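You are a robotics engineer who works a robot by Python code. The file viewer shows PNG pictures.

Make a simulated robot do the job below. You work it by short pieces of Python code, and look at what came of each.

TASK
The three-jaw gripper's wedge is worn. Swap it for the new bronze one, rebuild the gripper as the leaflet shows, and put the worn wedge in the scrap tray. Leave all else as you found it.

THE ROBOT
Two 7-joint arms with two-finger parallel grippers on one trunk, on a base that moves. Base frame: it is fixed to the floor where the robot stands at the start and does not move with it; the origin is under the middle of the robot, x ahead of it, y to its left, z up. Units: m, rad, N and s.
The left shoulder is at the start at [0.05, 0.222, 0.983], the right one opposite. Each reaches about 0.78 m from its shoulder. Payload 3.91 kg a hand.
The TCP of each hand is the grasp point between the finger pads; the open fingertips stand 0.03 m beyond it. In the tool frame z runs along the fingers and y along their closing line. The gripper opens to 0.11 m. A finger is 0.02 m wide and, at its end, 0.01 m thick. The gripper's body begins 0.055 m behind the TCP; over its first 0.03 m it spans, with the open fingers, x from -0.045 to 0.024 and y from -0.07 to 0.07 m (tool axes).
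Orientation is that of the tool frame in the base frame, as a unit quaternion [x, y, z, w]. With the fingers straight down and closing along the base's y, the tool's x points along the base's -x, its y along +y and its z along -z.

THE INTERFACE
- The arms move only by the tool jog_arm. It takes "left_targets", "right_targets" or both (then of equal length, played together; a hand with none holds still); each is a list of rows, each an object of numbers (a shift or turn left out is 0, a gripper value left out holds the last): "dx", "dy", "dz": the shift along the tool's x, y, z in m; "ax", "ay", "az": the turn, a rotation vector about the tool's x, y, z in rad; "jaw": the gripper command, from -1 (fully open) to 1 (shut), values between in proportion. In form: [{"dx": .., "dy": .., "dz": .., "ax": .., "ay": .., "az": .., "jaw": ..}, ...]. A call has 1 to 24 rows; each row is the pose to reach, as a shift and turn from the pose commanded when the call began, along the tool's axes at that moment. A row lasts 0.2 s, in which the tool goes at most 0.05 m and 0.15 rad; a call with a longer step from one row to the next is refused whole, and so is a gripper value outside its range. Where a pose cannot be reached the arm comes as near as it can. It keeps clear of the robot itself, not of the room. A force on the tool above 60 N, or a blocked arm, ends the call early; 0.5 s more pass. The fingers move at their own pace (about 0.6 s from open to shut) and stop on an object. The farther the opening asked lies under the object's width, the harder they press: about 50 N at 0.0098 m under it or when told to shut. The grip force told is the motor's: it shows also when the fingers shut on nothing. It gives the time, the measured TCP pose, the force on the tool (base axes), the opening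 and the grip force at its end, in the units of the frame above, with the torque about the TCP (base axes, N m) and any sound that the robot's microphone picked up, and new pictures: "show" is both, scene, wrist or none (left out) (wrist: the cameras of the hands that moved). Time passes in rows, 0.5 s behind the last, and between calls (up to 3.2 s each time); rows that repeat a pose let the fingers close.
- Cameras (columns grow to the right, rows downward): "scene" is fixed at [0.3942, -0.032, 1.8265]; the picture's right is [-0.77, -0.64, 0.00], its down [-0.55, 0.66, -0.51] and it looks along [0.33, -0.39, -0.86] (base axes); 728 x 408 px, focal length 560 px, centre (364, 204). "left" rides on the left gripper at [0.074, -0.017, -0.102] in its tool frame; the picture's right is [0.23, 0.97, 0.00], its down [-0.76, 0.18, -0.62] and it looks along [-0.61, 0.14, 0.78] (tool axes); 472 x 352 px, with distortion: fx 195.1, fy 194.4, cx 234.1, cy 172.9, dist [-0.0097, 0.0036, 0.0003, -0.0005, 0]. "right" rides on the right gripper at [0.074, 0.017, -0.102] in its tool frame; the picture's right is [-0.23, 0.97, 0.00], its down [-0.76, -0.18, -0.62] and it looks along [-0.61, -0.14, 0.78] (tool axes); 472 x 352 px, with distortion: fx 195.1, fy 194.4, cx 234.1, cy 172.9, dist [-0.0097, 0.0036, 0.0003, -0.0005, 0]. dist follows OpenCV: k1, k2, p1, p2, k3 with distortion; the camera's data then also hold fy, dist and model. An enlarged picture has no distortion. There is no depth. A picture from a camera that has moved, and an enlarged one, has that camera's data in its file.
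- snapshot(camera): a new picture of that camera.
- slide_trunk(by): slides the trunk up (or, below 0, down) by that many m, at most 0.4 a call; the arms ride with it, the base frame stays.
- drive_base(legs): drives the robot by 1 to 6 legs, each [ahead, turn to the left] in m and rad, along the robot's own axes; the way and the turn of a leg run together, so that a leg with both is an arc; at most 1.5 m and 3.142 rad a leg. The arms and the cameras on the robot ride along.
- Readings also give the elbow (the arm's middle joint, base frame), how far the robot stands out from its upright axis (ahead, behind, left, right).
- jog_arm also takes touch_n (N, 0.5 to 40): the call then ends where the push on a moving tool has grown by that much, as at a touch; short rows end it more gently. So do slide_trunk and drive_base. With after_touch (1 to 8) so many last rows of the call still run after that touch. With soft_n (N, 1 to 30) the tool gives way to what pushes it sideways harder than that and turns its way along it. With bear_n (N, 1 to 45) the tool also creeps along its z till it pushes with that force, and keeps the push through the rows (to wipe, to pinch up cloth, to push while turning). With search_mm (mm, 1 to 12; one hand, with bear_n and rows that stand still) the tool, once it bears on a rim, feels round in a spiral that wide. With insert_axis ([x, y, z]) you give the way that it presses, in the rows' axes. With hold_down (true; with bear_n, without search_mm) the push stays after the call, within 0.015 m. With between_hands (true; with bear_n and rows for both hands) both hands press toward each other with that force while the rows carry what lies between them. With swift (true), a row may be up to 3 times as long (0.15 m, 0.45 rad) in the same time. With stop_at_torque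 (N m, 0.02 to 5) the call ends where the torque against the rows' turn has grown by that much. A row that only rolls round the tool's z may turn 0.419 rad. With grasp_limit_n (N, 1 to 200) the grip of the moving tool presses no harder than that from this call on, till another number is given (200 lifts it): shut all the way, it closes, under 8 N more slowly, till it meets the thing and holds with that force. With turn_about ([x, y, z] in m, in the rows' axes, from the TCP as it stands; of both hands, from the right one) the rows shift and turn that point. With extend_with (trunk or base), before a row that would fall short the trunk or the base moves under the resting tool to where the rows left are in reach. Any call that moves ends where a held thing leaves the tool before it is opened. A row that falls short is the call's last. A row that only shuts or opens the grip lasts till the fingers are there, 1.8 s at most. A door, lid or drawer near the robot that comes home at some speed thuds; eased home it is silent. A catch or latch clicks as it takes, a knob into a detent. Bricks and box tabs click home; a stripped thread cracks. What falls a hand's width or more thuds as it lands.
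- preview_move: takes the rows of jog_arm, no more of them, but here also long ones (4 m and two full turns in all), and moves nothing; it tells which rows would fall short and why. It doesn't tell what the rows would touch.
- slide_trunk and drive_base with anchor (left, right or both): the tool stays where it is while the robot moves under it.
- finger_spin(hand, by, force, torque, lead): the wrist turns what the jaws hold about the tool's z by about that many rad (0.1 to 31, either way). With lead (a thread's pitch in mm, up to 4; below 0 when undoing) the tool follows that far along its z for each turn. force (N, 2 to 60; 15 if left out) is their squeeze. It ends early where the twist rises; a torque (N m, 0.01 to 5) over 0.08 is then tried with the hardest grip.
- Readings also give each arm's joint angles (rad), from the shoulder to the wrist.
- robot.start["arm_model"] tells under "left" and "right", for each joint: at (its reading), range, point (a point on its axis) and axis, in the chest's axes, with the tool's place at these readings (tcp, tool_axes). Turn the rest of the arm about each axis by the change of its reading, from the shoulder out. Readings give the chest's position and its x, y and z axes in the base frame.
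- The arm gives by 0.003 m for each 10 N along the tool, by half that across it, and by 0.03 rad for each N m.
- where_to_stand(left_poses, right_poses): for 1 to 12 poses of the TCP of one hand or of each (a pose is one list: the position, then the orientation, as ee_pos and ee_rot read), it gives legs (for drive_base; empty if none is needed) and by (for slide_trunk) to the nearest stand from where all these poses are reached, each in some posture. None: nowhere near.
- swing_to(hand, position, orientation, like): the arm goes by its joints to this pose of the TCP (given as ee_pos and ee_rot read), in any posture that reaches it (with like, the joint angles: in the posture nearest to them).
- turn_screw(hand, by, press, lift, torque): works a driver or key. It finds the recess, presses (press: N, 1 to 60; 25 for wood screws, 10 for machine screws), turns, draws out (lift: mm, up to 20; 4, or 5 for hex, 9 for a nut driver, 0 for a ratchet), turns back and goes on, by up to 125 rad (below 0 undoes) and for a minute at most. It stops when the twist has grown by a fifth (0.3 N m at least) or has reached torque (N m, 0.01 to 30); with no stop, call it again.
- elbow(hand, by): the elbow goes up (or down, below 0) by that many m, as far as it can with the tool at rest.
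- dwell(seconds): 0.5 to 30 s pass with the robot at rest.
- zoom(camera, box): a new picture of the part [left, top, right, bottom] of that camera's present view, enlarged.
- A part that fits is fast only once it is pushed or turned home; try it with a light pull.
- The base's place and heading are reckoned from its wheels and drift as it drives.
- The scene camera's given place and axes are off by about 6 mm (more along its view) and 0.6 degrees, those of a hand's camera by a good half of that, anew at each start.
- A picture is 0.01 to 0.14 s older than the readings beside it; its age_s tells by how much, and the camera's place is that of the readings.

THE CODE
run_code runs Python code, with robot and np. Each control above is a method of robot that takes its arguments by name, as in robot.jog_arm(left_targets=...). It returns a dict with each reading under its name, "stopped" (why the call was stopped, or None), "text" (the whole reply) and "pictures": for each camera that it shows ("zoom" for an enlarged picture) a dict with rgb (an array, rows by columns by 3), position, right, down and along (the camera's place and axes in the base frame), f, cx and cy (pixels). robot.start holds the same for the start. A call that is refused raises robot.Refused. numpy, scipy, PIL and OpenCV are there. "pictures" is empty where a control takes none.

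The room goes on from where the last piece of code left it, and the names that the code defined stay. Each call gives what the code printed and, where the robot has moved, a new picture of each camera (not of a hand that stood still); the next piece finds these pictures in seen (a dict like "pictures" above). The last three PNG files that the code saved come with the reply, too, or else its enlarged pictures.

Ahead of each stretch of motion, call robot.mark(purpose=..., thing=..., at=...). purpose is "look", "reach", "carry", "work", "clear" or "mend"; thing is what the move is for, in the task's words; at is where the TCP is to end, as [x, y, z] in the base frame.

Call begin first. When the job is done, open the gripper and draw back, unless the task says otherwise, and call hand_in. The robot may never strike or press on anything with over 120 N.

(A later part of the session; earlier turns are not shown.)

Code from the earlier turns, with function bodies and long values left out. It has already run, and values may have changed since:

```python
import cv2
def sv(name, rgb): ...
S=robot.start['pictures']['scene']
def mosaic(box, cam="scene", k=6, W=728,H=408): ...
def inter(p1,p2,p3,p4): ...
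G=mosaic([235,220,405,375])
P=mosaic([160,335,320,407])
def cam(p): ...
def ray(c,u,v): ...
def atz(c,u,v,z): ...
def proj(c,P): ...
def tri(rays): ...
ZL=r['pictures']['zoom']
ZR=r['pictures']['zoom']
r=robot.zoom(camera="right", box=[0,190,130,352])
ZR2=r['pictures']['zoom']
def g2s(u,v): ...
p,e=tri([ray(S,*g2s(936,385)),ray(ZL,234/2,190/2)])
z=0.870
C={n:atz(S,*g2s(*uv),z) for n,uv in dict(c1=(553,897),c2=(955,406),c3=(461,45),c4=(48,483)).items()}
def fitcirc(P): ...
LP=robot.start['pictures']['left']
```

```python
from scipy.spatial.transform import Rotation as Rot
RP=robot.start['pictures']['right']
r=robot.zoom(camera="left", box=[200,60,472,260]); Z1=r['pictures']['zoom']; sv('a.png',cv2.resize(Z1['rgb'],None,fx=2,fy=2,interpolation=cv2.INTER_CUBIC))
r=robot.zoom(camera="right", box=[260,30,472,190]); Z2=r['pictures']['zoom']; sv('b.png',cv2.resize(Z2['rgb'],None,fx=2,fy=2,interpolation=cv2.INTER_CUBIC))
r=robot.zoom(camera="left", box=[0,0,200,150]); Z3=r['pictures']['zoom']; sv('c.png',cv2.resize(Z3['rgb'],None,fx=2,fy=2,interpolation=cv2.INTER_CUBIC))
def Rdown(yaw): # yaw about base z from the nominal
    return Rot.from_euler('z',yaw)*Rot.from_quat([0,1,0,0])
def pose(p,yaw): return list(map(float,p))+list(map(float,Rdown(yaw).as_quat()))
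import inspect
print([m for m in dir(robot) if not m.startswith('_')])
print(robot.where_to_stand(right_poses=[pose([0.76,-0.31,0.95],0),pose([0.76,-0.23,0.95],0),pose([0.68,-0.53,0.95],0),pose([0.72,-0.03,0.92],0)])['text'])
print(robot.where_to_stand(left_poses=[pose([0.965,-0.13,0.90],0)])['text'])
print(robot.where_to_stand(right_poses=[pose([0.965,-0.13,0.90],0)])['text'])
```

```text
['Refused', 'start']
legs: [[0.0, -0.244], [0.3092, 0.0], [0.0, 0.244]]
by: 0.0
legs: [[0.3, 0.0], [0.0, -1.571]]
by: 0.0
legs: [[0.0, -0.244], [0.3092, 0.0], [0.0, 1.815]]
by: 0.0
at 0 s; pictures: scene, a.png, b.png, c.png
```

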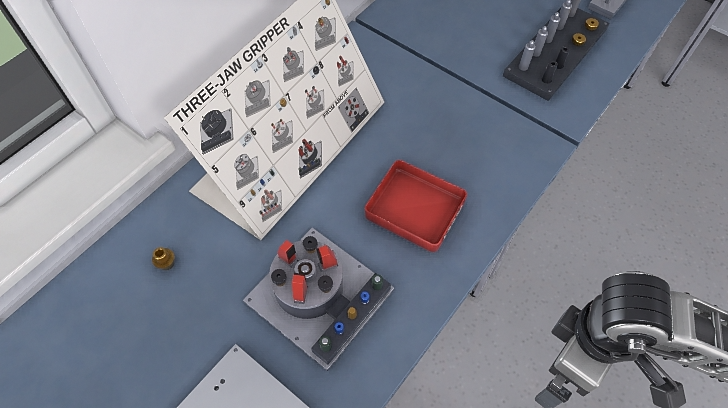

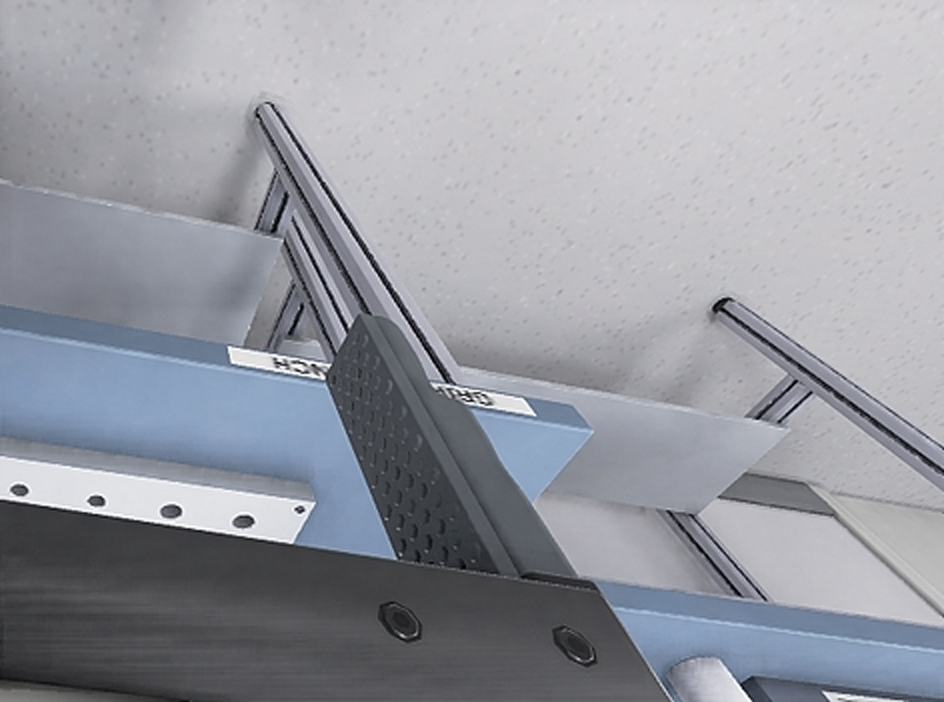

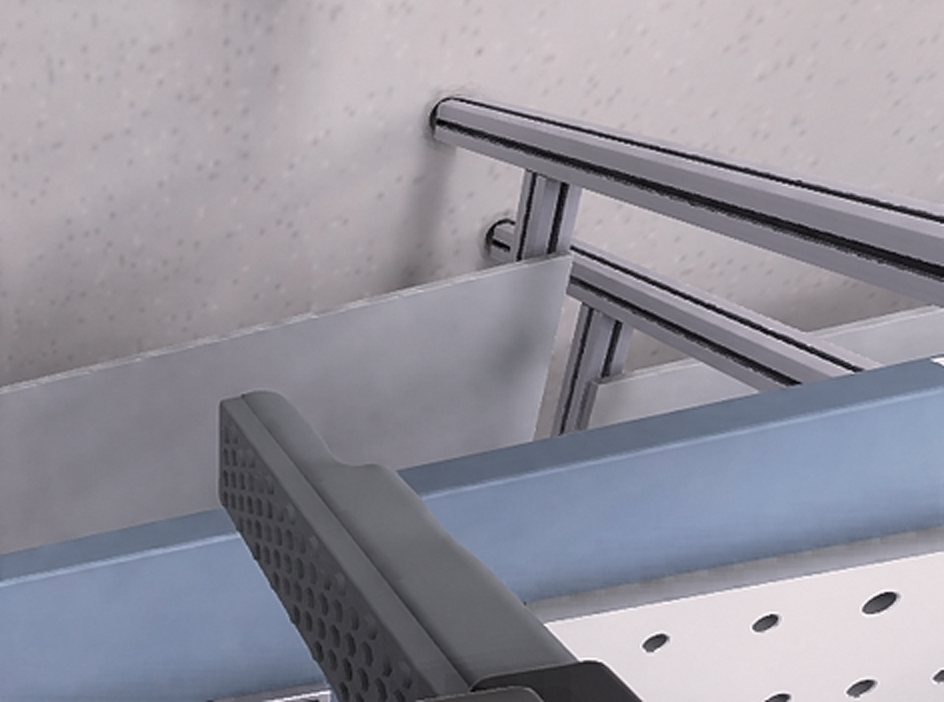

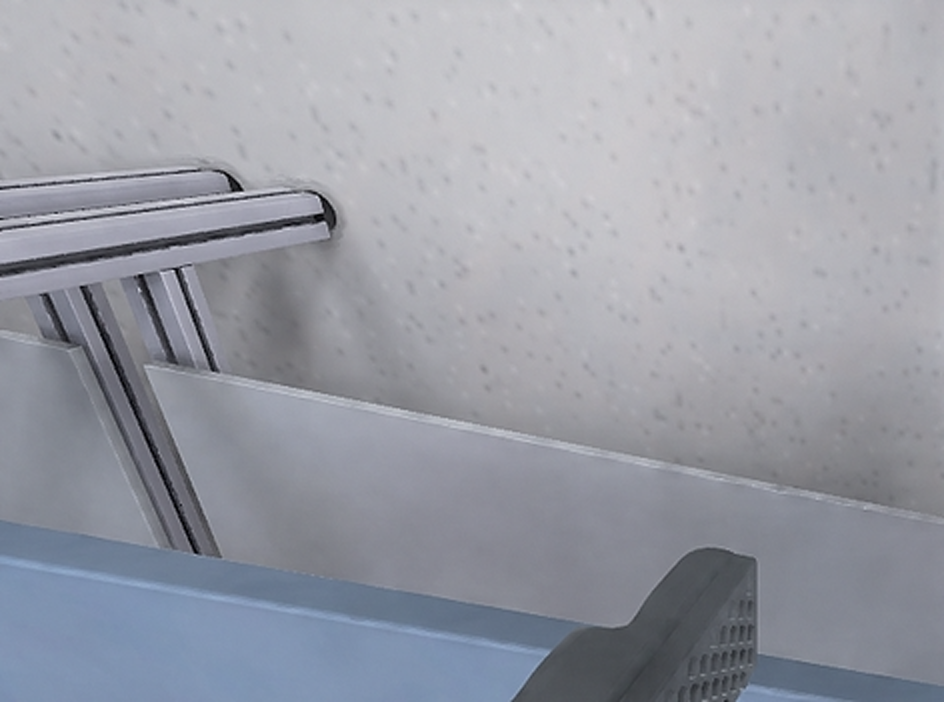

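```python
print('shelf corner L',tri([ray(Z1,283/2,238/2),ray(Z2,572/2,256/2)]))
print('leg L',tri([ray(Z1,264/2,108/2),ray(Z2,443/2,117/2)]), atz(Z1,264/2,108/2,0),atz(Z2,443/2,117/2,0))
print('shelf corner R',tri([ray(Z3,146/2,366/2),ray(ZR,62/2,73/2)]))
print('leg R',atz(Z3,320/2,215/2,0),atz(Z3,228/2,188/2,0))
print('table edge',atz(Z1,0,330/2,0.86),atz(Z1,590/2,430/2,0.86),atz(ZR,110/2,260/2,0.86),atz(ZR,770/2,122/2,0.86))
print(robot.start['text'])
```

```text
shelf corner L (array([0.63305153, 0.29915604, 0.27476929]), [0.005703563640437984, 0.00570356364043814])
leg L (array([0.52645687, 0.26994368, 0.03753429]), [0.009307949355082555, 0.009307949355082563]) [0.52528237 0.28089632 0.        ] [0.54564233 0.28860932 0.        ]
shelf corner R (array([ 0.65585187, -0.8240253 ,  0.28267137]), [0.0002743640334746955, 0.0002743640334748097])
leg R [ 0.56494232 -0.8287229   0.        ] [ 0.5608172  -0.91789877  0.        ]
table edge [ 0.48038523 -0.04692059  0.86      ] [0.47027531 0.31924428 0.86      ] [ 0.49624526 -0.54190279  0.86      ] [ 0.4872918  -0.21976921  0.86      ]
time: 0.0
left_ee_pos: [0.3408, -0.0115, 1.0721]
left_ee_rot: [-0.001, 1.0, 0.0, 0.0]
left_wrist_force: [-0.2, -0.2, -0.2]
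left_wrist_torque: [0.0, 0.0, 0.02]
left_finger_gap: 0.1099
left_grip_force: 0.1
left_joint angles: [2.068, 0.136, -1.213, 1.443, -1.086, 2.011, -1.632]
left_elbow: [0.3082, 0.2456, 1.1315]
right_ee_pos: [0.3068, -0.3502, 1.1061]
right_ee_rot: [0.001, 1.0, 0.0, 0.0]
right_wrist_force: [0.5, 0.5, -0.1]
right_wrist_torque: [0.01, 0.0, 0.04]
right_finger_gap: 0.11
right_grip_force: 0.0
right_joint angles: [-0.037, 2.199, 0.649, 1.655, -0.819, 1.993, -2.66]
right_elbow: [0.0733, -0.4571, 1.1683]
trunk travel left (down, up): [-0.225, 0.257]
robot x, y, heading: [0.0016, -0.002, -0.003]
stands out: [0.388, 0.293, 0.309, 0.528]
chest position: [-0.0007, -0.0016, 0.9824]
chest axes: [[1.0, 0.0, 0.0], [0.0, 1.0, 0.0], [0.0, 0.0, 1.0]]
at 0 s; pictures: none, as the robot has not moved
```

```python
r=robot.zoom(camera="left", box=[220,0,360,60]); Z1=r['pictures']['zoom']; sv('a.png',cv2.resize(Z1['rgb'],None,fx=2,fy=2,interpolation=cv2.INTER_CUBIC))
for uv in [(272,8),(300,15),(306,0)]:
    print([atz(LP,*uv,z).round(3) for z in (0,0.05,0.1)])
for uv in [(0,0),(100,0),(200,0),(300,0),(400,0),(471,0)]:
    print(uv,atz(LP,*uv,0).round(3),atz(RP,*uv,0).round(3))
r=robot.zoom(camera="scene", box=[510,260,728,408]); sv('b.png',r['pictures']['zoom']['rgb'])
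AM=robot.start['arm_model']
def fk(hand,q,full=False):
    m=AM[hand]; T=np.eye(4); pts=[]
    for i in range(7):
        a=np.array(m['axis'][i]);a=a/np.linalg.norm(a);p=np.array(m['point'][i])
        pts.append(T[:3,:3]@p+T[:3,3])
        R=Rot.from_rotvec(a*(q[i]-m['at'][i])).as_matrix()
        Ti=np.eye(4);Ti[:3,:3]=R;Ti[:3,3]=p-R@p
        T=T@Ti
    p=T[:3,:3]@np.array(m['tcp'])+T[:3,3]; R=T[:3,:3]@np.array(m['tool_axes']).T
    return (p,R,pts) if full else (p,R)
print(fk('right',robot.start['right_joint angles']))
```

```text
[array([0.189, 0.131, 0.   ]), array([0.192, 0.124, 0.05 ]), array([0.195, 0.117, 0.1  ])]
[array([0.182, 0.268, 0.   ]), array([0.186, 0.255, 0.05 ]), array([0.19 , 0.242, 0.1  ])]
[array([0.127, 0.271, 0.   ]), array([0.133, 0.258, 0.05 ]), array([0.139, 0.245, 0.1  ])]
(0, 0) [ 0.444 -1.072  0.   ] [-0.076 -1.376  0.   ]
(100, 0) [ 0.339 -0.635  0.   ] [ 0.027 -0.925  0.   ]
(200, 0) [ 0.237 -0.195  0.   ] [ 0.133 -0.472  0.   ]
(300, 0) [0.133 0.245 0.   ] [ 0.239 -0.019  0.   ]
(400, 0) [0.029 0.685 0.   ] [0.344 0.435 0.   ]
(471, 0) [-0.042  0.997  0.   ] [0.42  0.755 0.   ]
(array([ 0.30750782, -0.35017693,  0.12402817]), array([[-0.99999893,  0.00138305, -0.0012968 ],
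       [ 0.00138464,  0.99999909, -0.00119675],
       [ 0.0012955 , -0.00119866, -0.99999849]]))
at 0 s; pictures: a.png, b.png
```

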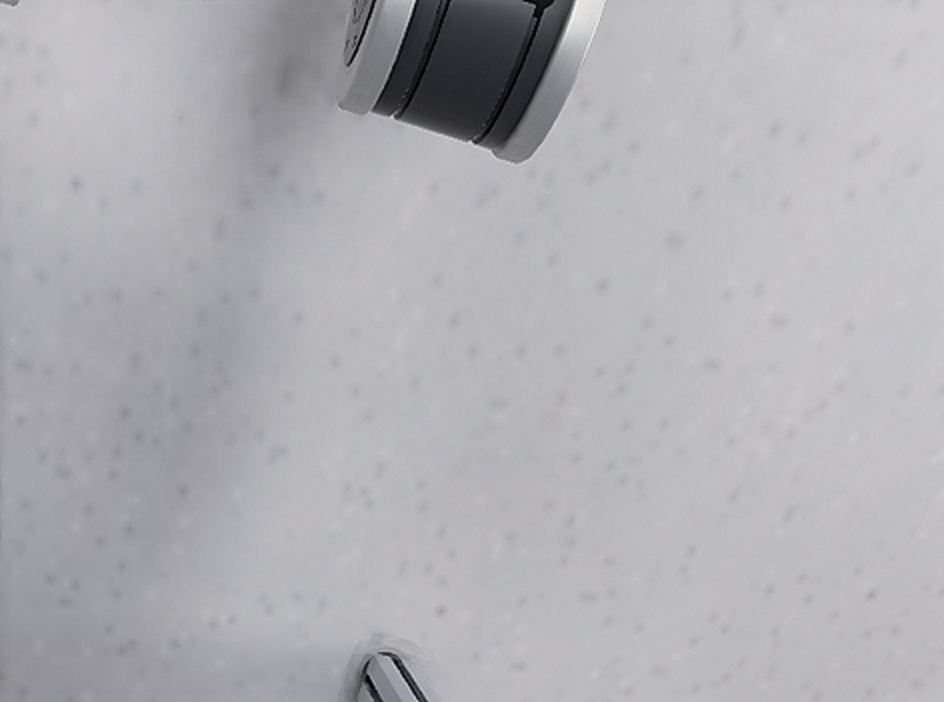

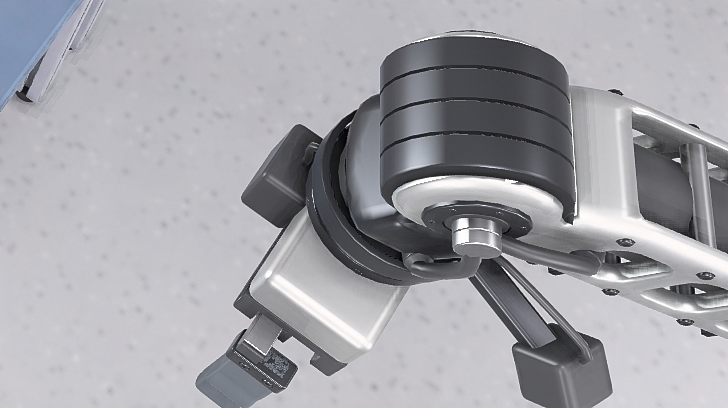

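```python
from scipy.optimize import least_squares
def ik(hand,p,R,q0,w=0.02):
    m=AM[hand]; lo=np.array([r[0] for r in m['range']])+0.02; hi=np.array([r[1] for r in m['range']])-0.02
    q0=np.clip(q0,lo+1e-4,hi-1e-4)
    def f(q):
        pp,RR=fk(hand,q)
        return np.r_[(pp-p)*10,Rot.from_matrix(RR@R.T).as_rotvec()*2,(q-q0)*w]
    s=least_squares(f,q0,bounds=(lo,hi),xtol=1e-5,ftol=1e-6)
    pp,RR,pts=fk(hand,s.x,True)
    return s.x,np.linalg.norm(pp-p),np.linalg.norm(Rot.from_matrix(RR@R.T).as_rotvec()),pts[3]
def torobot(p,R,b,cz):
    Rb=Rot.from_euler('z',b[2]).as_matrix()
    return Rb.T@(np.array(p)-np.array([b[0],b[1],cz])),Rb.T@R
D=np.deg2rad
tests=[('F1',[0.767,-0.267,0.97],1.5),('F2',[0.703,-0.232,0.97],-58.5),('F2b',[0.703,-0.232,0.97],121.5),('F3',[0.705,-0.304,0.97],61.5),('F3b',[0.705,-0.304,0.97],-118.5),
('rack+',[0.715,-0.04,0.92],91),('rack-',[0.715,-0.04,0.92],-89),('rack2+',[0.715,0.1,0.92],91),('rack2-',[0.715,0.1,0.92],-89),('front',[0.62,0.05,0.91],0),('nut',[0.68,-0.27,0.97],0),('tray',[0.68,-0.53,0.92],0),('wedge',[0.965,-0.13,0.92],0),('wedgeup',[0.965,-0.13,0.98],0)]
q0=np.array(robot.start['right_joint angles'])
for b,cz in [((0.27,-0.03,0.45),1.05),((0.27,-0.03,0.45),1.15)]:
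    print(b,cz)
    for n,p,y in tests:
        pr,Rr=torobot(p,Rdown(D(y)).as_matrix(),b,cz)
        q,e,er,el=ik('right',pr,Rr,q0)
        print(f'{n:8s}',q.round(2),round(e,4),round(er,3),'elbow z',round(el[2]+cz,3))
print([atz(Z2,u/2,v/2,0.875).round(3) for u,v in [(655,642),(765,622),(880,602),(778,698),(862,688),(940,677)]])
```

```text
(0.27, -0.03, 0.45) 1.05
F1       [-0.12  1.73  0.38  1.89 -1.34  1.76 -2.34] 0.0 0.0 elbow z 1.101
F2       [-0.09  1.63  0.48  2.16 -1.3   1.86 -1.03] 0.0 0.0 elbow z 1.074
F2b      [-1.13  1.98  1.58  2.49 -1.27  1.99 -2.98] 0.1032 0.612 elbow z 1.108
F3       [-1.13  1.48  1.58  2.21 -1.38  1.99 -2.98] 0.0369 0.217 elbow z 1.047
F3b      [ 0.21  2.55 -0.53  2.09 -0.73  1.06 -0.72] 0.0 0.0 elbow z 1.289
rack+    [-1.13  2.28  1.26  2.09 -1.4   1.49 -2.98] 0.0175 0.151 elbow z 1.133
rack-    [-0.63  2.55  0.57  1.99 -0.94  1.05 -0.31] 0.0001 0.0 elbow z 1.244
rack2+   [-1.13  2.55  1.24  1.88 -1.34  1.26 -2.98] 0.0322 0.183 elbow z 1.153
rack2-   [-1.13  2.55  1.22  1.8  -1.25  1.27 -0.02] 0.031 0.142 elbow z 1.153
front    [-1.13  2.55  1.28  2.1  -1.27  1.33 -1.27] 0.0089 0.041 elbow z 1.154
nut      [-1.02  1.44  1.5   2.22 -1.33  1.99 -2.12] 0.0002 0.001 elbow z 1.039
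tray     [ 1.53  2.14 -1.36  1.75 -1.57  1.74 -2.98] 0.014 0.111 elbow z 1.06
wedge    [-1.13  2.55  0.7   0.82 -0.88  1.39 -2.68] 0.0052 0.024 elbow z 1.144
wedgeup  [-1.13  2.55  0.93  0.71 -1.06  1.59 -2.69] 0.0046 0.022 elbow z 1.148
(0.27, -0.03, 0.45) 1.15
F1       [-0.32  1.57  0.36  1.96 -1.56  1.6  -2.33] 0.0 0.0 elbow z 1.152
F2       [-0.37  1.46  0.47  2.23 -1.6   1.71 -1.05] 0.0 0.0 elbow z 1.121
F2b      [-0.27  2.55 -0.63  2.4  -2.65 -0.   -2.98] 0.0439 0.329 elbow z 1.377
F3       [-1.13  1.43  1.2   2.3  -1.68  1.75 -2.98] 0.035 0.245 elbow z 1.133
F3b      [-0.46  1.15  0.76  2.17 -1.75  1.99 -0.31] 0.0 0.0 elbow z 1.047
rack+    [-1.13  2.37  0.89  2.09 -1.56  1.12 -2.98] 0.0116 0.112 elbow z 1.234
rack-    [-0.91  2.55  0.57  2.   -1.22  0.87 -0.14] 0.0001 0.001 elbow z 1.292
rack2+   [-1.13  2.55  0.95  1.95 -1.45  0.93 -2.98] 0.0501 0.217 elbow z 1.248
rack2-   [-1.13  2.55  0.94  1.89 -1.34  0.93 -0.  ] 0.0504 0.194 elbow z 1.248
front    [-1.13  2.55  0.94  2.18 -1.47  0.96 -1.25] 0.0293 0.114 elbow z 1.248
nut      [-0.51  1.21  0.74  2.3  -1.68  1.93 -2.2 ] 0.0 0.0 elbow z 1.061
tray     [ 1.34  2.14 -1.62  1.77 -1.57  1.31 -2.98] 0.0107 0.102 elbow z 1.182
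wedge    [-1.13  2.55  0.41  1.06 -0.72  1.   -2.67] 0.0213 0.087 elbow z 1.24
wedgeup  [-1.13  2.55  0.57  0.92 -0.8   1.24 -2.68] 0.0092 0.042 elbow z 1.242
[array([ 0.592, -0.016,  0.875]), array([0.59 , 0.033, 0.875]), array([0.589, 0.084, 0.875]), array([0.65 , 0.061, 0.875]), array([0.652, 0.102, 0.875]), array([0.653, 0.139, 0.875])]
at 0 s; pictures: none, as the robot has not moved
```

```python
def rod(a,t):
    K=np.array([[0,-a[2],a[1]],[a[2],0,-a[0]],[-a[1],a[0],0]]); return np.eye(3)+np.sin(t)*K+(1-np.cos(t))*K@K
AX={h:[np.array(a)/np.linalg.norm(a) for a in AM[h]['axis']] for h in AM}
PT={h:np.array(AM[h]['point']) for h in AM}
LO={h:np.array([r[0] for r in AM[h]['range']]) for h in AM}; HI={h:np.array([r[1] for r in AM[h]['range']]) for h in AM}
def fkj(h,q):
    R=np.eye(3);t=np.zeros(3);ps=[];axs=[]
    for i in range(7):
        ps.append(R@PT[h][i]+t);axs.append(R@AX[h][i])
        Ri=rod(AX[h][i],q[i]-AM[h]['at'][i]); t=t+R@(PT[h][i]-Ri@PT[h][i]); R=R@Ri
    p=R@np.array(AM[h]['tcp'])+t; RR=R@np.array(AM[h]['tool_axes']).T
    axs=np.array(axs);ps=np.array(ps)
    J=np.vstack([np.cross(axs,p-ps).T,axs.T])
    return p,RR,J,ps
def ik2(h,p,R,q0,it=80):
    q=np.clip(np.array(q0,float),LO[h]+.03,HI[h]-.03)
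    for k in range(it):
        pp,RR,J,ps=fkj(h,q)
        e=np.r_[p-pp,Rot.from_matrix(R@RR.T).as_rotvec()*0.3]; J=J*np.array([1,1,1,.3,.3,.3])[:,None]
        g=-(np.clip(0.45-(HI[h]-q),0,1)**2-np.clip(0.45-(q-LO[h]),0,1)**2)*0.6*(k<it-15)
        Jp=J.T@np.linalg.inv(J@J.T+1e-4*np.eye(6))
        dq=Jp@e+(np.eye(7)-Jp@J)@g
        n=np.abs(dq).max()
        if n>0.3:dq*=0.3/n
        q=np.clip(q+dq,LO[h]+.01,HI[h]-.01)
    pp,RR,J,ps=fkj(h,q)
    return q,np.linalg.norm(pp-p),np.linalg.norm(Rot.from_matrix(RR@R.T).as_rotvec()),ps
def Rt(yaw,tilt=0): # tilt: fingers lean away from the camera side (towards tool -x)
    return (Rdown(D(yaw))*Rot.from_rotvec([0,-D(tilt),0])).as_matrix()
print(Rt(0,20)[:,2])
tests=[('F1',[0.767,-0.267,0.97],1.5,0),('F2',[0.703,-0.232,0.97],-58.5,0),('F3b',[0.705,-0.304,0.97],-118.5,0),
('rack-',[0.715,-0.04,0.92],-89,0),('rack2-',[0.715,0.1,0.92],-89,0),('front',[0.62,0.05,0.91],-60,0),('nut',[0.68,-0.27,0.97],-90,0),('nutup',[0.68,-0.27,1.04],-90,0),('tray',[0.68,-0.53,0.93],-60,0),('wedge',[0.965,-0.13,0.92],-30,0),('wedgeup',[0.965,-0.13,0.96],-30,0)]
qn=np.array([1.6,0.6,-1.2,1.5,-1.2,1.7,-1.2])
for b,cz in [((0.28,-0.02,0.4),1.08),((0.28,-0.02,0.4),1.16),((0.26,0.0,0.0),1.12)]:
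    print(b,cz)
    for n,p,y,t in tests:
        pr,Rr=torobot(p,Rt(y,t),b,cz)
        q,e,er,ps=ik2('right',pr,Rr,qn)
        print(f'{n:8s}',q.round(2),round(e,4),round(er,3),'elbow z',round(ps[3][2]+cz,3))
```

```text
[ 0.34202014  0.         -0.93969262]
(0.28, -0.02, 0.4) 1.08
F1       [ 1.59  1.49 -1.32  1.92 -1.47  1.82 -2.33] 0.0 0.0 elbow z 1.086
F2       [ 1.59  1.54 -1.29  2.2  -1.39  1.82 -1.04] 0.0 0.0 elbow z 1.086
F3b      [ 1.33  1.76 -1.07  2.13 -1.39  1.77 -0.28] 0.0 0.0 elbow z 1.098
rack-    [ 1.63  0.89 -1.54  2.02 -1.5   1.63 -0.05] 0.0 0.0 elbow z 1.093
rack2-   [ 1.64  0.41 -1.56  1.63 -1.5   1.6   0.03] 0.0 0.0 elbow z 1.1
front    [ 1.61  0.53 -1.54  2.09 -1.52  1.6  -0.14] 0.0 0.0 elbow z 1.091
nut      [ 1.38  1.73 -1.08  2.26 -1.35  1.78 -0.61] 0.0 0.0 elbow z 1.095
nutup    [ 1.55  1.6  -0.96  2.15 -1.22  2.   -0.54] 0.0101 0.053 elbow z 1.091
tray     [ 1.39  2.11 -1.37  1.67 -1.47  1.6  -2.12] 0.0 0.0 elbow z 1.108
wedge    [ 1.59  0.64 -1.49  0.76 -1.63  1.65 -2.09] 0.0 0.0 elbow z 1.088
wedgeup  [ 1.7   0.62 -1.58  0.72 -1.55  1.7  -2.11] 0.0 0.0 elbow z 1.113
(0.28, -0.02, 0.4) 1.16
F1       [ 1.3   1.53 -1.29  1.96 -1.58  1.58 -2.34] 0.0 0.0 elbow z 1.157
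F2       [ 1.36  1.58 -1.36  2.24 -1.57  1.57 -1.06] 0.0 0.0 elbow z 1.161
F3b      [ 1.37  1.79 -1.4   2.17 -1.55  1.53 -0.29] 0.0 0.0 elbow z 1.172
rack-    [ 1.41  0.88 -1.55  2.01 -1.71  1.52 -0.06] 0.0 0.0 elbow z 1.127
rack2-   [ 1.47  0.41 -1.6   1.62 -1.67  1.51  0.03] 0.0 0.0 elbow z 1.13
front    [ 1.41  0.53 -1.62  2.07 -1.75  1.52 -0.15] 0.0 0.0 elbow z 1.117
nut      [ 1.36  1.76 -1.38  2.3  -1.55  1.53 -0.63] 0.0 0.0 elbow z 1.171
nutup    [ 1.39  1.74 -1.13  2.27 -1.38  1.75 -0.61] 0.0 0.0 elbow z 1.174
tray     [ 1.32  2.09 -1.6   1.67 -1.47  1.31 -2.12] 0.0 0.0 elbow z 1.192
wedge    [ 1.42  0.63 -1.42  0.75 -1.7   1.53 -2.1 ] 0.0 0.0 elbow z 1.126
wedgeup  [ 1.5   0.64 -1.43  0.77 -1.68  1.6  -2.09] 0.0 0.0 elbow z 1.144
(0.26, 0.0, 0.0) 1.12
F1       [ 1.63  0.82 -1.53  1.47 -1.54  1.66 -2.51] 0.0 0.0 elbow z 1.134
F2       [ 1.65  0.91 -1.54  1.8  -1.5   1.65 -1.22] 0.0 0.0 elbow z 1.136
F3b      [ 1.65  1.06 -1.55  1.75 -1.51  1.66 -0.38] 0.0 0.0 elbow z 1.134
rack-    [ 1.54  0.34 -1.56  1.56 -1.6   1.57 -0.37] 0.0 0.0 elbow z 1.111
rack2-   [ 1.56 -0.12 -1.59  1.12 -1.58  1.55 -0.35] 0.0 0.0 elbow z 1.116
front    [ 1.53  0.12 -1.59  1.72 -1.62  1.55 -0.5 ] 0.0 0.0 elbow z 1.107
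nut      [ 1.65  1.05 -1.53  1.89 -1.5   1.66 -0.73] 0.0 0.0 elbow z 1.134
nutup    [ 1.98  1.01 -1.73  1.83 -1.31  1.7  -0.75] 0.0 0.0 elbow z 1.187
tray     [ 1.38  1.35 -1.33  1.36 -1.62  1.61 -2.1 ] 0.0 0.0 elbow z 1.109
wedge    [ 1.54  0.03 -1.52  0.34 -1.64  1.53 -2.3 ] 0.0709 0.037 elbow z 1.112
wedgeup  [ 1.61  0.03 -1.51  0.34 -1.63  1.59 -2.3 ] 0.0704 0.042 elbow z 1.132
at 0 s; pictures: none, as the robot has not moved
```

```python
ST={}
def upd(r):
    for k,v in r.items():
        if k not in('pictures','text'): ST[k]=v
    return r
upd(robot.start)
CMD={h:(np.array(ST[h+'_ee_pos']),Rot.from_quat(ST[h+'_ee_rot']).as_matrix()) for h in('left','right')}
def row(h,p,R,jaw=None,base=None):
    p0,R0=base if base is not None else CMD[h]
    d=R0.T@(np.array(p)-p0); a=Rot.from_matrix(R0.T@R).as_rotvec()
    r=dict(dx=float(d[0]),dy=float(d[1]),dz=float(d[2]),ax=float(a[0]),ay=float(a[1]),az=float(a[2]))
    if jaw is not None: r['jaw']=float(jaw)
    return r
for z in [1.0,0.85,0.7]:
    rows=[row('left',[0.34,0.0,z],Rt(90))]+[row('left',[x,0.0,z],Rt(90)) for x in np.arange(0.30,0.0,-0.02)]
    print(z,robot.preview_move(left_targets=rows)['text'])
```

```text
1.0 left hand would fall short: row 8, 9, 10, 11, 12, 13, 14, 15, 16 (row 8: the arm would meet the robot's body; short by 0.014 m and 0.0 rad; no clear posture reaches the last pose from here; it does with the base -0.2 m ahead and 0.0 to the left; with extend_with the robot looks for a place from which the rows are in reach)
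0.85 left hand would fall short: row 10, 11, 12, 13, 14, 15, 16 (row 10: the arm would meet the robot's body; short by 0.02 m and 0.0 rad; no clear posture reaches the last pose from here; it does with the base -0.2 m ahead and 0.0 to the left; with extend_with the robot looks for a place from which the rows are in reach)
0.7 left hand would fall short: row 9, 10, 11, 12, 13, 14, 15, 16 (row 9: the arm would meet the robot's body; short by 0.013 m and 0.0 rad; no clear posture reaches the last pose from here; it does with the base -0.2 m ahead and 0.0 to the left; with extend_with the robot looks for a place from which the rows are in reach)
at 0 s; pictures: scene
```

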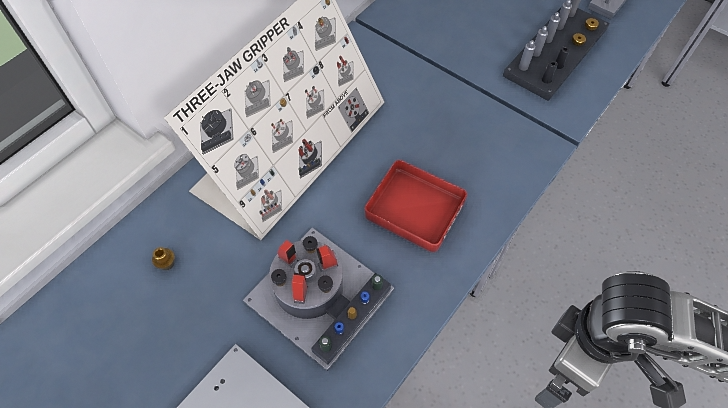

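```python
robot.mark(purpose="reach",thing="the three-jaw gripper",at=[0.692,-0.174,1.266])
r=upd(robot.slide_trunk(by=0.16)); print(r['text'])
r=upd(robot.drive_base(legs=[[0.29,0.35]])); print(r['text'])
```

```text
time: 2.6
left_ee_pos: [0.3409, -0.0107, 1.2309]
left_ee_rot: [-0.001, 1.0, 0.0, 0.0]
left_wrist_force: [-0.1, 0.7, -0.5]
left_wrist_torque: [0.03, -0.01, -0.02]
left_finger_gap: 0.1099
left_grip_force: 0.0
left_joint angles: [2.066, 0.136, -1.211, 1.445, -1.086, 2.011, -1.63]
left_elbow: [0.3089, 0.2426, 1.2898]
right_ee_pos: [0.3078, -0.3493, 1.2668]
right_ee_rot: [0.001, 1.0, 0.0, 0.0]
right_wrist_force: [-0.2, -0.1, -0.2]
right_wrist_torque: [0.0, -0.04, -0.01]
right_finger_gap: 0.11
right_grip_force: 0.1
right_joint angles: [-0.035, 2.201, 0.648, 1.655, -0.817, 1.991, -2.66]
right_elbow: [0.0722, -0.4569, 1.3254]
trunk travel left (down, up): [-0.385, 0.097]
robot x, y, heading: [0.0016, -0.002, -0.003]
stands out: [0.388, 0.293, 0.31, 0.528]
chest position: [0.0005, -0.0002, 1.1431]
chest axes: [[1.0, 0.0, -0.0001], [0.0, 1.0, 0.0], [0.0001, 0.0, 1.0]]
time: 5.0
left_ee_pos: [0.6016, 0.1537, 1.2316]
left_ee_rot: [-0.17, 0.985, 0.001, 0.0]
left_wrist_force: [-0.2, 0.1, 0.7]
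left_wrist_torque: [0.03, 0.0, 0.02]
left_finger_gap: 0.1099
left_grip_force: 0.1
left_joint angles: [2.068, 0.136, -1.211, 1.443, -1.086, 2.012, -1.632]
left_elbow: [0.4864, 0.3866, 1.2901]
right_ee_pos: [0.6843, -0.1777, 1.2673]
right_ee_rot: [-0.17, 0.986, 0.001, 0.0]
right_wrist_force: [-1.3, 0.0, 0.9]
right_wrist_torque: [-0.01, 0.0, 0.03]
right_finger_gap: 0.11
right_grip_force: 0.1
right_joint angles: [-0.035, 2.201, 0.649, 1.653, -0.817, 1.993, -2.662]
right_elbow: [0.4984, -0.3581, 1.324]
trunk travel left (down, up): [-0.384, 0.098]
robot x, y, heading: [0.2788, 0.052, 0.341]
stands out: [0.388, 0.293, 0.309, 0.528]
chest position: [0.2771, 0.0485, 1.1421]
chest axes: [[0.9421, 0.3354, 0.0003], [-0.3354, 0.9421, 0.0], [-0.0002, -0.0001, 1.0]]
at 5 s; pictures: scene, right, left
```

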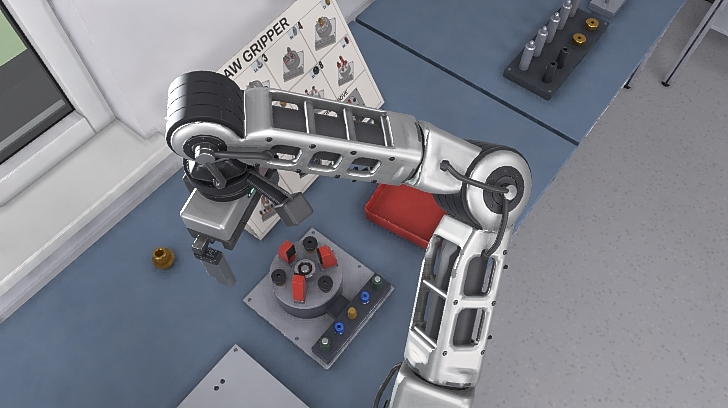

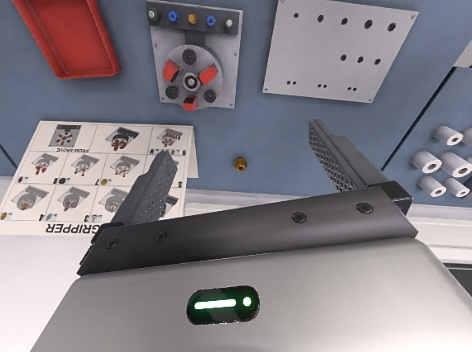

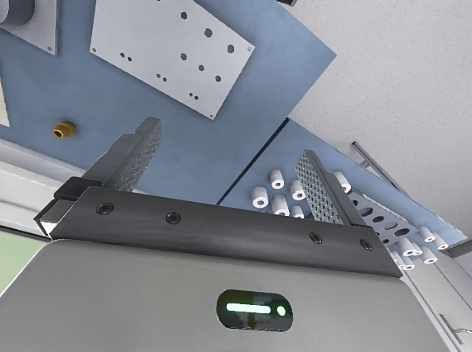

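```python
VIEWS={}
def view(camera,P,half,name=None,k=6):
    """sixfold pinhole mosaic centred on world point P (or pixel), half = (w,h) half size in base pixels"""
    base=robot.snapshot(camera=camera)['pictures'][camera]
    H,W=base['rgb'].shape[:2]
    u,v=(proj(base,P) if len(P)==3 else P)
    hw,hh=half if hasattr(half,'__len__') else (half,half)
    x0,y0,x1,y1=u-hw,v-hh,u+hw,v+hh
    F=base['f']*k
    c=dict(position=np.array(base['position']),right=np.array(base['right']),down=np.array(base['down']),along=np.array(base['along']),f=F,cx=(base['cx']-x0)*k,cy=(base['cy']-y0)*k,camera=camera)
    out=np.zeros((int(2*hh*k),int(2*hw*k),3),np.uint8)
    w=W/k;h=H/k
    nx=int(np.ceil(max(2*hw-w,0)/(w-6)))+1; ny=int(np.ceil(max(2*hh-h,0)/(h-6)))+1
    for l in (np.linspace(x0-1,x1-w+1,nx) if nx>1 else [u-w/2]):
        for t in (np.linspace(y0-1,y1-h+1,ny) if ny>1 else [v-h/2]):
            l_=float(np.clip(l,0,W-w-.01));t_=float(np.clip(t,0,H-h-.01))
            z=robot.zoom(camera=camera,box=[l_,t_,l_+w,t_+h])['pictures']['zoom']
            s=F/z['f']; M=np.array([[s,0,c['cx']-z['cx']*s],[0,s,c['cy']-z['cy']*s]])
            wv=cv2.warpAffine(z['rgb'],M,(out.shape[1],out.shape[0]),flags=cv2.INTER_CUBIC)
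            m=cv2.erode(cv2.warpAffine(np.ones(z['rgb'].shape[:2],np.uint8),M,(out.shape[1],out.shape[0]),flags=cv2.INTER_NEAREST),np.ones((5,5),np.uint8))
            out[m>0]=wv[m>0]
    c['rgb']=out
    if camera!='scene':
        c['tcp']=np.array(ST[camera+'_ee_pos']); c['quat']=np.array(ST[camera+'_ee_rot']); c['gap']=ST[camera+'_finger_gap']
    if name: VIEWS[name]=c; sv(name+'.png',out)
    return c
view('right',(195,58),(60,57),'r0g'); view('right',(340,55),(85,54),'r0r'); view('left',(170,63),(90,62),'l0r')
view('right',(240,163),(20,20),'r0w');view('left',(64,130),(20,20),'l0w');view('left',(35,35),(34,34),'l0g')
for n in ['r0g','r0r','l0r']: sv(n+'_.png',VIEWS[n]['rgb'])
print(cam(seen['right']),cam(seen['left']))
```

```text
{'position': array([ 0.6079, -0.1858,  1.369 ]), 'right': array([-1.097e-01,  9.940e-01,  2.000e-04]), 'down': array([0.7761, 0.0855, 0.6248]), 'along': array([ 0.621 ,  0.0687, -0.7808]), 'f': 195.1, 'cx': 234.1, 'cy': 172.9, 'fy': 194.4, 'dist': array([-0.0097,  0.0036,  0.0003, -0.0005,  0.    ]), 'model': 'radial', 'age_s': 0.032} {'position': array([0.5385, 0.1118, 1.3333]), 'right': array([-0.541 ,  0.8411, -0.0016]), 'down': array([0.6566, 0.4234, 0.6242]), 'along': array([ 0.5256,  0.3367, -0.7812]), 'f': 195.1, 'cx': 234.1, 'cy': 172.9, 'fy': 194.4, 'dist': array([-0.0097,  0.0036,  0.0003, -0.0005,  0.    ]), 'model': 'radial', 'age_s': 0.032}
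at 5 s; pictures: r0g_.png, r0r_.png, l0r_.png
```

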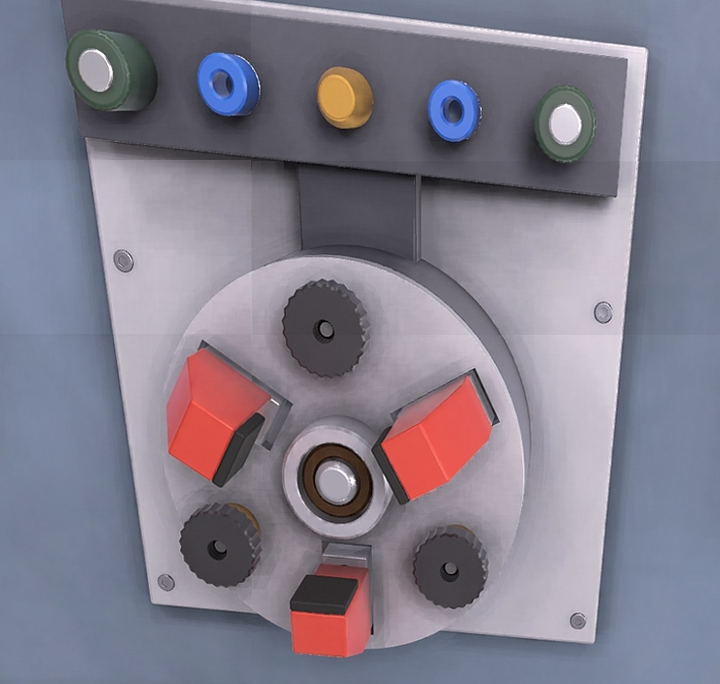

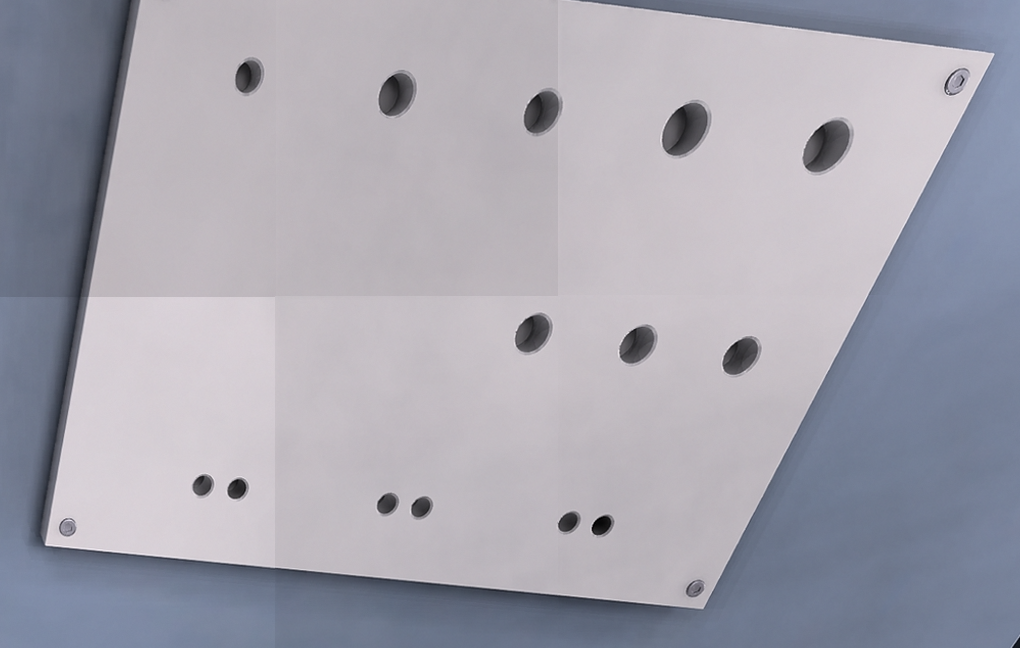

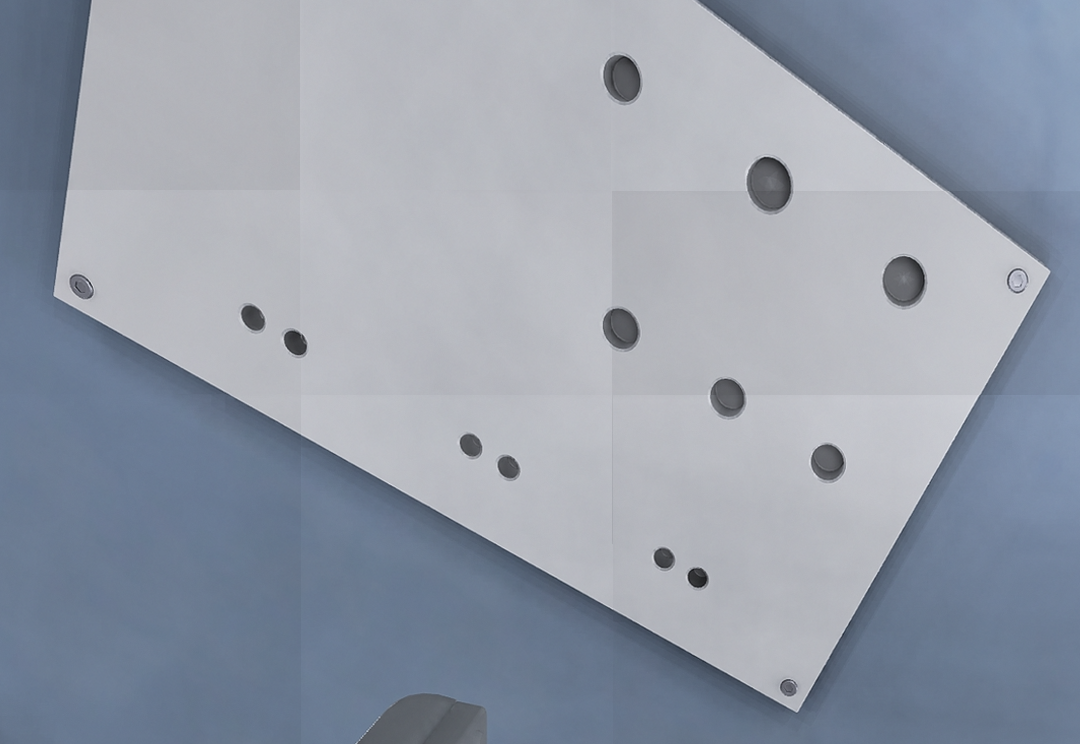

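```python
V=VIEWS
V['s0g']=dict(position=S['position'],right=S['right'],down=S['down'],along=S['along'],f=S['f']*6,cx=(S['cx']-235)*6,cy=(S['cy']-220)*6,rgb=G,camera='scene')
V['s0r']=dict(position=S['position'],right=S['right'],down=S['down'],along=S['along'],f=S['f']*6,cx=(S['cx']-160)*6,cy=(S['cy']-335)*6,rgb=P,camera='scene')
OBS={}
def ob(n,**kw): OBS.setdefault(n,{}).update(kw)
ob('h1a',r0r=(203,485.5),l0r=(253,317.5),s0r=(376.5,278)); ob('h1b',r0r=(237.5,488.5),l0r=(295.5,342.5),s0r=(339.5,318.5))
ob('h2a',r0r=(387.5,503.5),l0r=(470.5,445)); ob('h2b',r0r=(421.5,507),l0r=(508.5,467))
ob('h3a',r0r=(569,522),l0r=(664,558.5)); ob('h3b',r0r=(602.5,525),l0r=(697.5,578))
ob('sp1',r0r=(533.5,332.5),l0r=(621,329));ob('sp2',r0r=(638,344.5),l0r=(727.5,398));ob('sp3',r0r=(742,356),l0r=(828,463))
ob('f3',r0r=(543,111.5),l0r=(622,78));ob('f4',r0r=(686.5,128.5),l0r=(769.5,184));ob('f5',r0r=(828,146),l0r=(904.5,281))
ob('rc1',r0r=(46,545),l0r=(54,295),s0r=(454,54));ob('rc2',r0r=(704,608),l0r=(797,712));ob('rc3',r0r=(994,54),l0r=(1050,270))
ob('rod',r0g=(334,483),s0g=(419.5,291));ob('nA',r0g=(325,329),s0g=(541.5,372));ob('nB',r0g=(450,568),s0g=(261,334));ob('nC',r0g=(218,547),s0g=(450,133.5))
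ob('b1',r0g=(123,260),s0g=(747,280));ob('b2',r0g=(603,312),s0g=(371,712));ob('b3',r0g=(577,621),s0g=(87,479));ob('b4',r0g=(166,582),s0g=(469,76))
ob('g1',r0g=(95,70),s0g=(855,352));ob('g2',r0g=(565,124),s0g=(540,726))
for n,o in OBS.items():
    p,e=tri([ray(V[k],*uv) for k,uv in o.items() if not(k.startswith('s') and len(o)>2)]); print(n,p.round(4),np.round(e,4))
sv('a.png',np.hstack([cv2.resize(V['r0w']['rgb'],None,fx=2,fy=2),cv2.resize(V['l0w']['rgb'],None,fx=2,fy=2)]))
```

```text
h1a [ 0.7105 -0.0459  0.8796] [0.0017 0.0017]
h1b [ 0.7102 -0.0321  0.8794] [0.0016 0.0016]
h2a [0.7091 0.0283 0.8791] [0.0016 0.0016]
h2b [0.7089 0.0422 0.8789] [0.0017 0.0017]
h3a [0.7078 0.1027 0.8788] [0.0017 0.0017]
h3b [0.7074 0.1165 0.8789] [0.0017 0.0017]
sp1 [0.6471 0.0588 0.8789] [0.0016 0.0016]
sp2 [0.6464 0.0984 0.8789] [0.0017 0.0017]
sp3 [0.6457 0.1381 0.879 ] [0.0018 0.0018]
f3 [0.5863 0.0328 0.8795] [0.0018 0.0018]
f4 [0.5853 0.0823 0.8791] [0.0019 0.0019]
f5 [0.5843 0.1318 0.8789] [0.002 0.002]
rc1 [ 0.7389 -0.1024  0.8806] [0.0016 0.0016]
rc2 [0.7338 0.1741 0.8794] [0.0018 0.0018]
rc3 [0.5562 0.1702 0.879 ] [0.0022 0.0022]
rod [ 0.7052 -0.2534  0.9963] [0.0009 0.0009]
nA [ 0.6654 -0.2563  0.9944] [0.0022 0.0022]
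nB [ 0.7252 -0.2168  1.0027] [0.0007 0.0007]
nC [ 0.712  -0.2773  1.0436] [0.002 0.002]
b1 [ 0.6687 -0.3432  0.8966] [0.0035 0.0035]
b2 [ 0.6652 -0.1771  0.8963] [0.0011 0.0011]
b3 [ 0.7729 -0.1744  0.9008] [0.0008 0.0008]
b4 [ 0.7479 -0.3152  0.9746] [0.0026 0.0026]
g1 [ 0.6178 -0.3307  0.9406] [0.0037 0.0037]
g2 [ 0.6143 -0.1949  0.945 ] [0.0018 0.0018]
at 5 s; pictures: a.png
```

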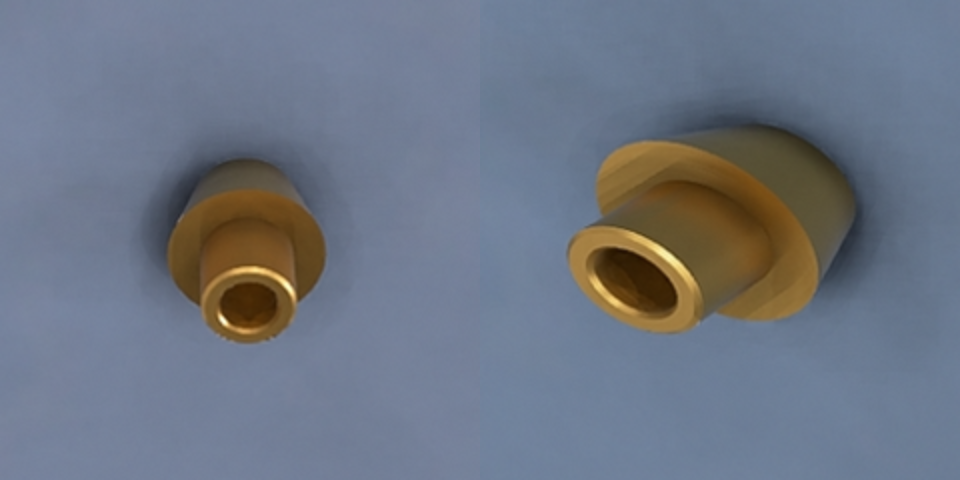

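```python
for zz in [0.94,0.95]:
    print([atz(V['r0g'],*OBS[n]['r0g'],zz).round(4) for n in['rod','nA','nB','nC']])
print('F1 top',[atz(V['r0g'],*uv,0.985).round(4) for uv in [(291,612),(346,616),(347,657),(292,653)]])
print('wedge',tri([ray(V['r0w'],248/2,304/2),ray(V['l0w'],(634-480)/2,279/2)]))
def chest(): return np.array(ST['chest position']),np.array(ST['chest axes']).T
def w2c(p,R):
    c,A=chest(); return A.T@(np.array(p)-c),A.T@R
def c2w(p): c,A=chest(); return np.array(p)@A.T+c
print('chest axes check',chest()[1])
pp,RR,_,_=fkj('right',ST['right_joint angles']); print(c2w(pp),ST['right_ee_pos'])
ph=np.array([0.762,-0.262,1.06]); 
qg,e,er,ps=ik2('right',*w2c(ph,Rt(1.5)),qn); print(qg.round(3),e,er,c2w(ps[3]))
qa=np.array(ST['right_joint angles'])
for s in np.linspace(0,1,9):
    pp,RR,_,ps=fkj('right',qa+(qg-qa)*s); print(round(s,2),c2w(pp).round(3),(chest()[1]@RR)[:,2].round(2),c2w(ps[3]).round(3))
```

```text
[array([ 0.7205, -0.2628,  0.94  ]), array([ 0.6749, -0.2643,  0.94  ]), array([ 0.7445, -0.2225,  0.94  ]), array([ 0.7462, -0.304 ,  0.94  ])]
[array([ 0.7179, -0.261 ,  0.95  ]), array([ 0.6734, -0.2625,  0.95  ]), array([ 0.7413, -0.2216,  0.95  ]), array([ 0.743 , -0.3013,  0.95  ])]
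F1 top [array([ 0.7498, -0.2698,  0.985 ]), array([ 0.7492, -0.252 ,  0.985 ]), array([ 0.763 , -0.2519,  0.985 ]), array([ 0.7636, -0.2701,  0.985 ])]
wedge (array([ 0.95272347, -0.12826922,  0.90967013]), [0.0009578525392645081, 0.0009578525392646282])
chest axes check [[ 9.421e-01 -3.354e-01 -2.000e-04]
 [ 3.354e-01  9.421e-01 -1.000e-04]
 [ 3.000e-04  0.000e+00  1.000e+00]]
[ 0.68392467 -0.1780316   1.26733333] [0.6843, -0.1777, 1.2673]
[ 1.704  1.503 -1.351  1.793 -1.48   1.913 -2.519] 1.760893866893587e-16 3.767041414993612e-16 [ 0.53422617 -0.40964303  1.15160599]
0.0 [ 0.684 -0.178  1.267] [ 0. -0. -1.] [ 0.498 -0.356  1.327]
0.12 [ 0.688 -0.234  1.252] [ 0.03  0.03 -1.  ] [ 0.472 -0.384  1.303]
0.25 [ 0.689 -0.279  1.224] [ 0.04  0.07 -1.  ] [ 0.456 -0.406  1.273]
0.38 [ 0.693 -0.309  1.189] [ 0.04  0.11 -0.99] [ 0.45  -0.421  1.239]
0.5 [ 0.701 -0.321  1.151] [ 0.02  0.14 -0.99] [ 0.454 -0.43   1.207]
0.62 [ 0.713 -0.319  1.116] [-0.    0.15 -0.99] [ 0.467 -0.432  1.179]
0.75 [ 0.728 -0.304  1.087] [-0.02  0.13 -0.99] [ 0.487 -0.428  1.16 ]
0.88 [ 0.745 -0.283  1.069] [-0.02  0.08 -1.  ] [ 0.511 -0.42   1.15 ]
1.0 [ 0.762 -0.262  1.06 ] [-0. -0. -1.] [ 0.534 -0.41   1.152]
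at 5 s; pictures: none, as the robot has not moved
```

```python
def quat(R): return [float(x) for x in Rot.from_matrix(R).as_quat()]
def brief(r,h='right'):
    print('t',r['time'],'stop:',r['stopped'],'| pos',r[h+'_ee_pos'],'yaw/tilt',yawtilt(r[h+'_ee_rot']),'F',r[h+'_wrist_force'],'T',r[h+'_wrist_torque'],'gap',r[h+'_finger_gap'],'grip',r[h+'_grip_force'])
    known=('time','left_','right_','trunk travel','robot x','stands out','chest ')
    for l in r['text'].split('\n'):
        if not l.startswith(known): print('   >>',l)
def yawtilt(q):
    R=Rot.from_quat(q).as_matrix(); return round(float(np.degrees(np.arctan2(-R[1,0],-R[0,0]))),2),np.round(np.degrees(R[:2,2]),2).tolist()
robot.mark(purpose="reach",thing="the far red finger",at=[0.757,-0.261,0.99])
ph=np.array([0.757,-0.261,1.07])
r=upd(robot.swing_to(hand='right',position=ph.tolist(),orientation=quat(Rt(1.5)),like=qg.tolist())); print(r['text'])
CMD['right']=(ph,Rt(1.5))
view('right',[0.70,-0.262,0.94],(110,100),'r1g')
print(cam(V['r1g']))
```

```text
time: 9.0
left_ee_pos: [0.6029, 0.1531, 1.2316]
left_ee_rot: [-0.17, 0.985, 0.001, 0.0]
left_wrist_force: [1.0, -0.1, -0.2]
left_wrist_torque: [0.02, 0.04, 0.01]
left_finger_gap: 0.1099
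left_grip_force: 0.0
left_joint angles: [2.054, 0.141, -1.213, 1.464, -1.093, 2.002, -1.623]
left_elbow: [0.4874, 0.3843, 1.2945]
right_ee_pos: [0.7569, -0.2602, 1.0704]
right_ee_rot: [-0.015, 1.0, 0.001, -0.002]
right_wrist_force: [-0.2, 0.2, -0.4]
right_wrist_torque: [-0.03, 0.03, 0.03]
right_finger_gap: 0.11
right_grip_force: 0.0
right_joint angles: [1.22, 1.494, -0.824, 1.812, -1.497, 1.965, -2.508]
right_elbow: [0.5392, -0.4089, 1.1503]
trunk travel left (down, up): [-0.394, 0.089]
robot x, y, heading: [0.279, 0.0521, 0.341]
stands out: [0.396, 0.293, 0.31, 0.575]
chest position: [0.2777, 0.05, 1.1489]
chest axes: [[0.942, 0.3355, -0.0005], [-0.3355, 0.942, 0.0002], [0.0005, -0.0001, 1.0]]
{'position': array([ 0.6842, -0.2457,  1.1709]), 'right': array([ 1.961e-01,  9.806e-01, -1.000e-04]), 'down': array([ 0.7688, -0.1537,  0.6207]), 'along': array([ 0.6086, -0.1217, -0.7841]), 'f': 1170.6, 'cx': np.float64(738.109156819075), 'cy': np.float64(1375.7703696519281), 'camera': 'right', 'tcp': array([ 0.7569, -0.2602,  1.0704]), 'quat': array([-0.015,  1.   ,  0.001, -0.002]), 'gap': 0.11}
at 9 s; pictures: scene, right, r1g.png
```

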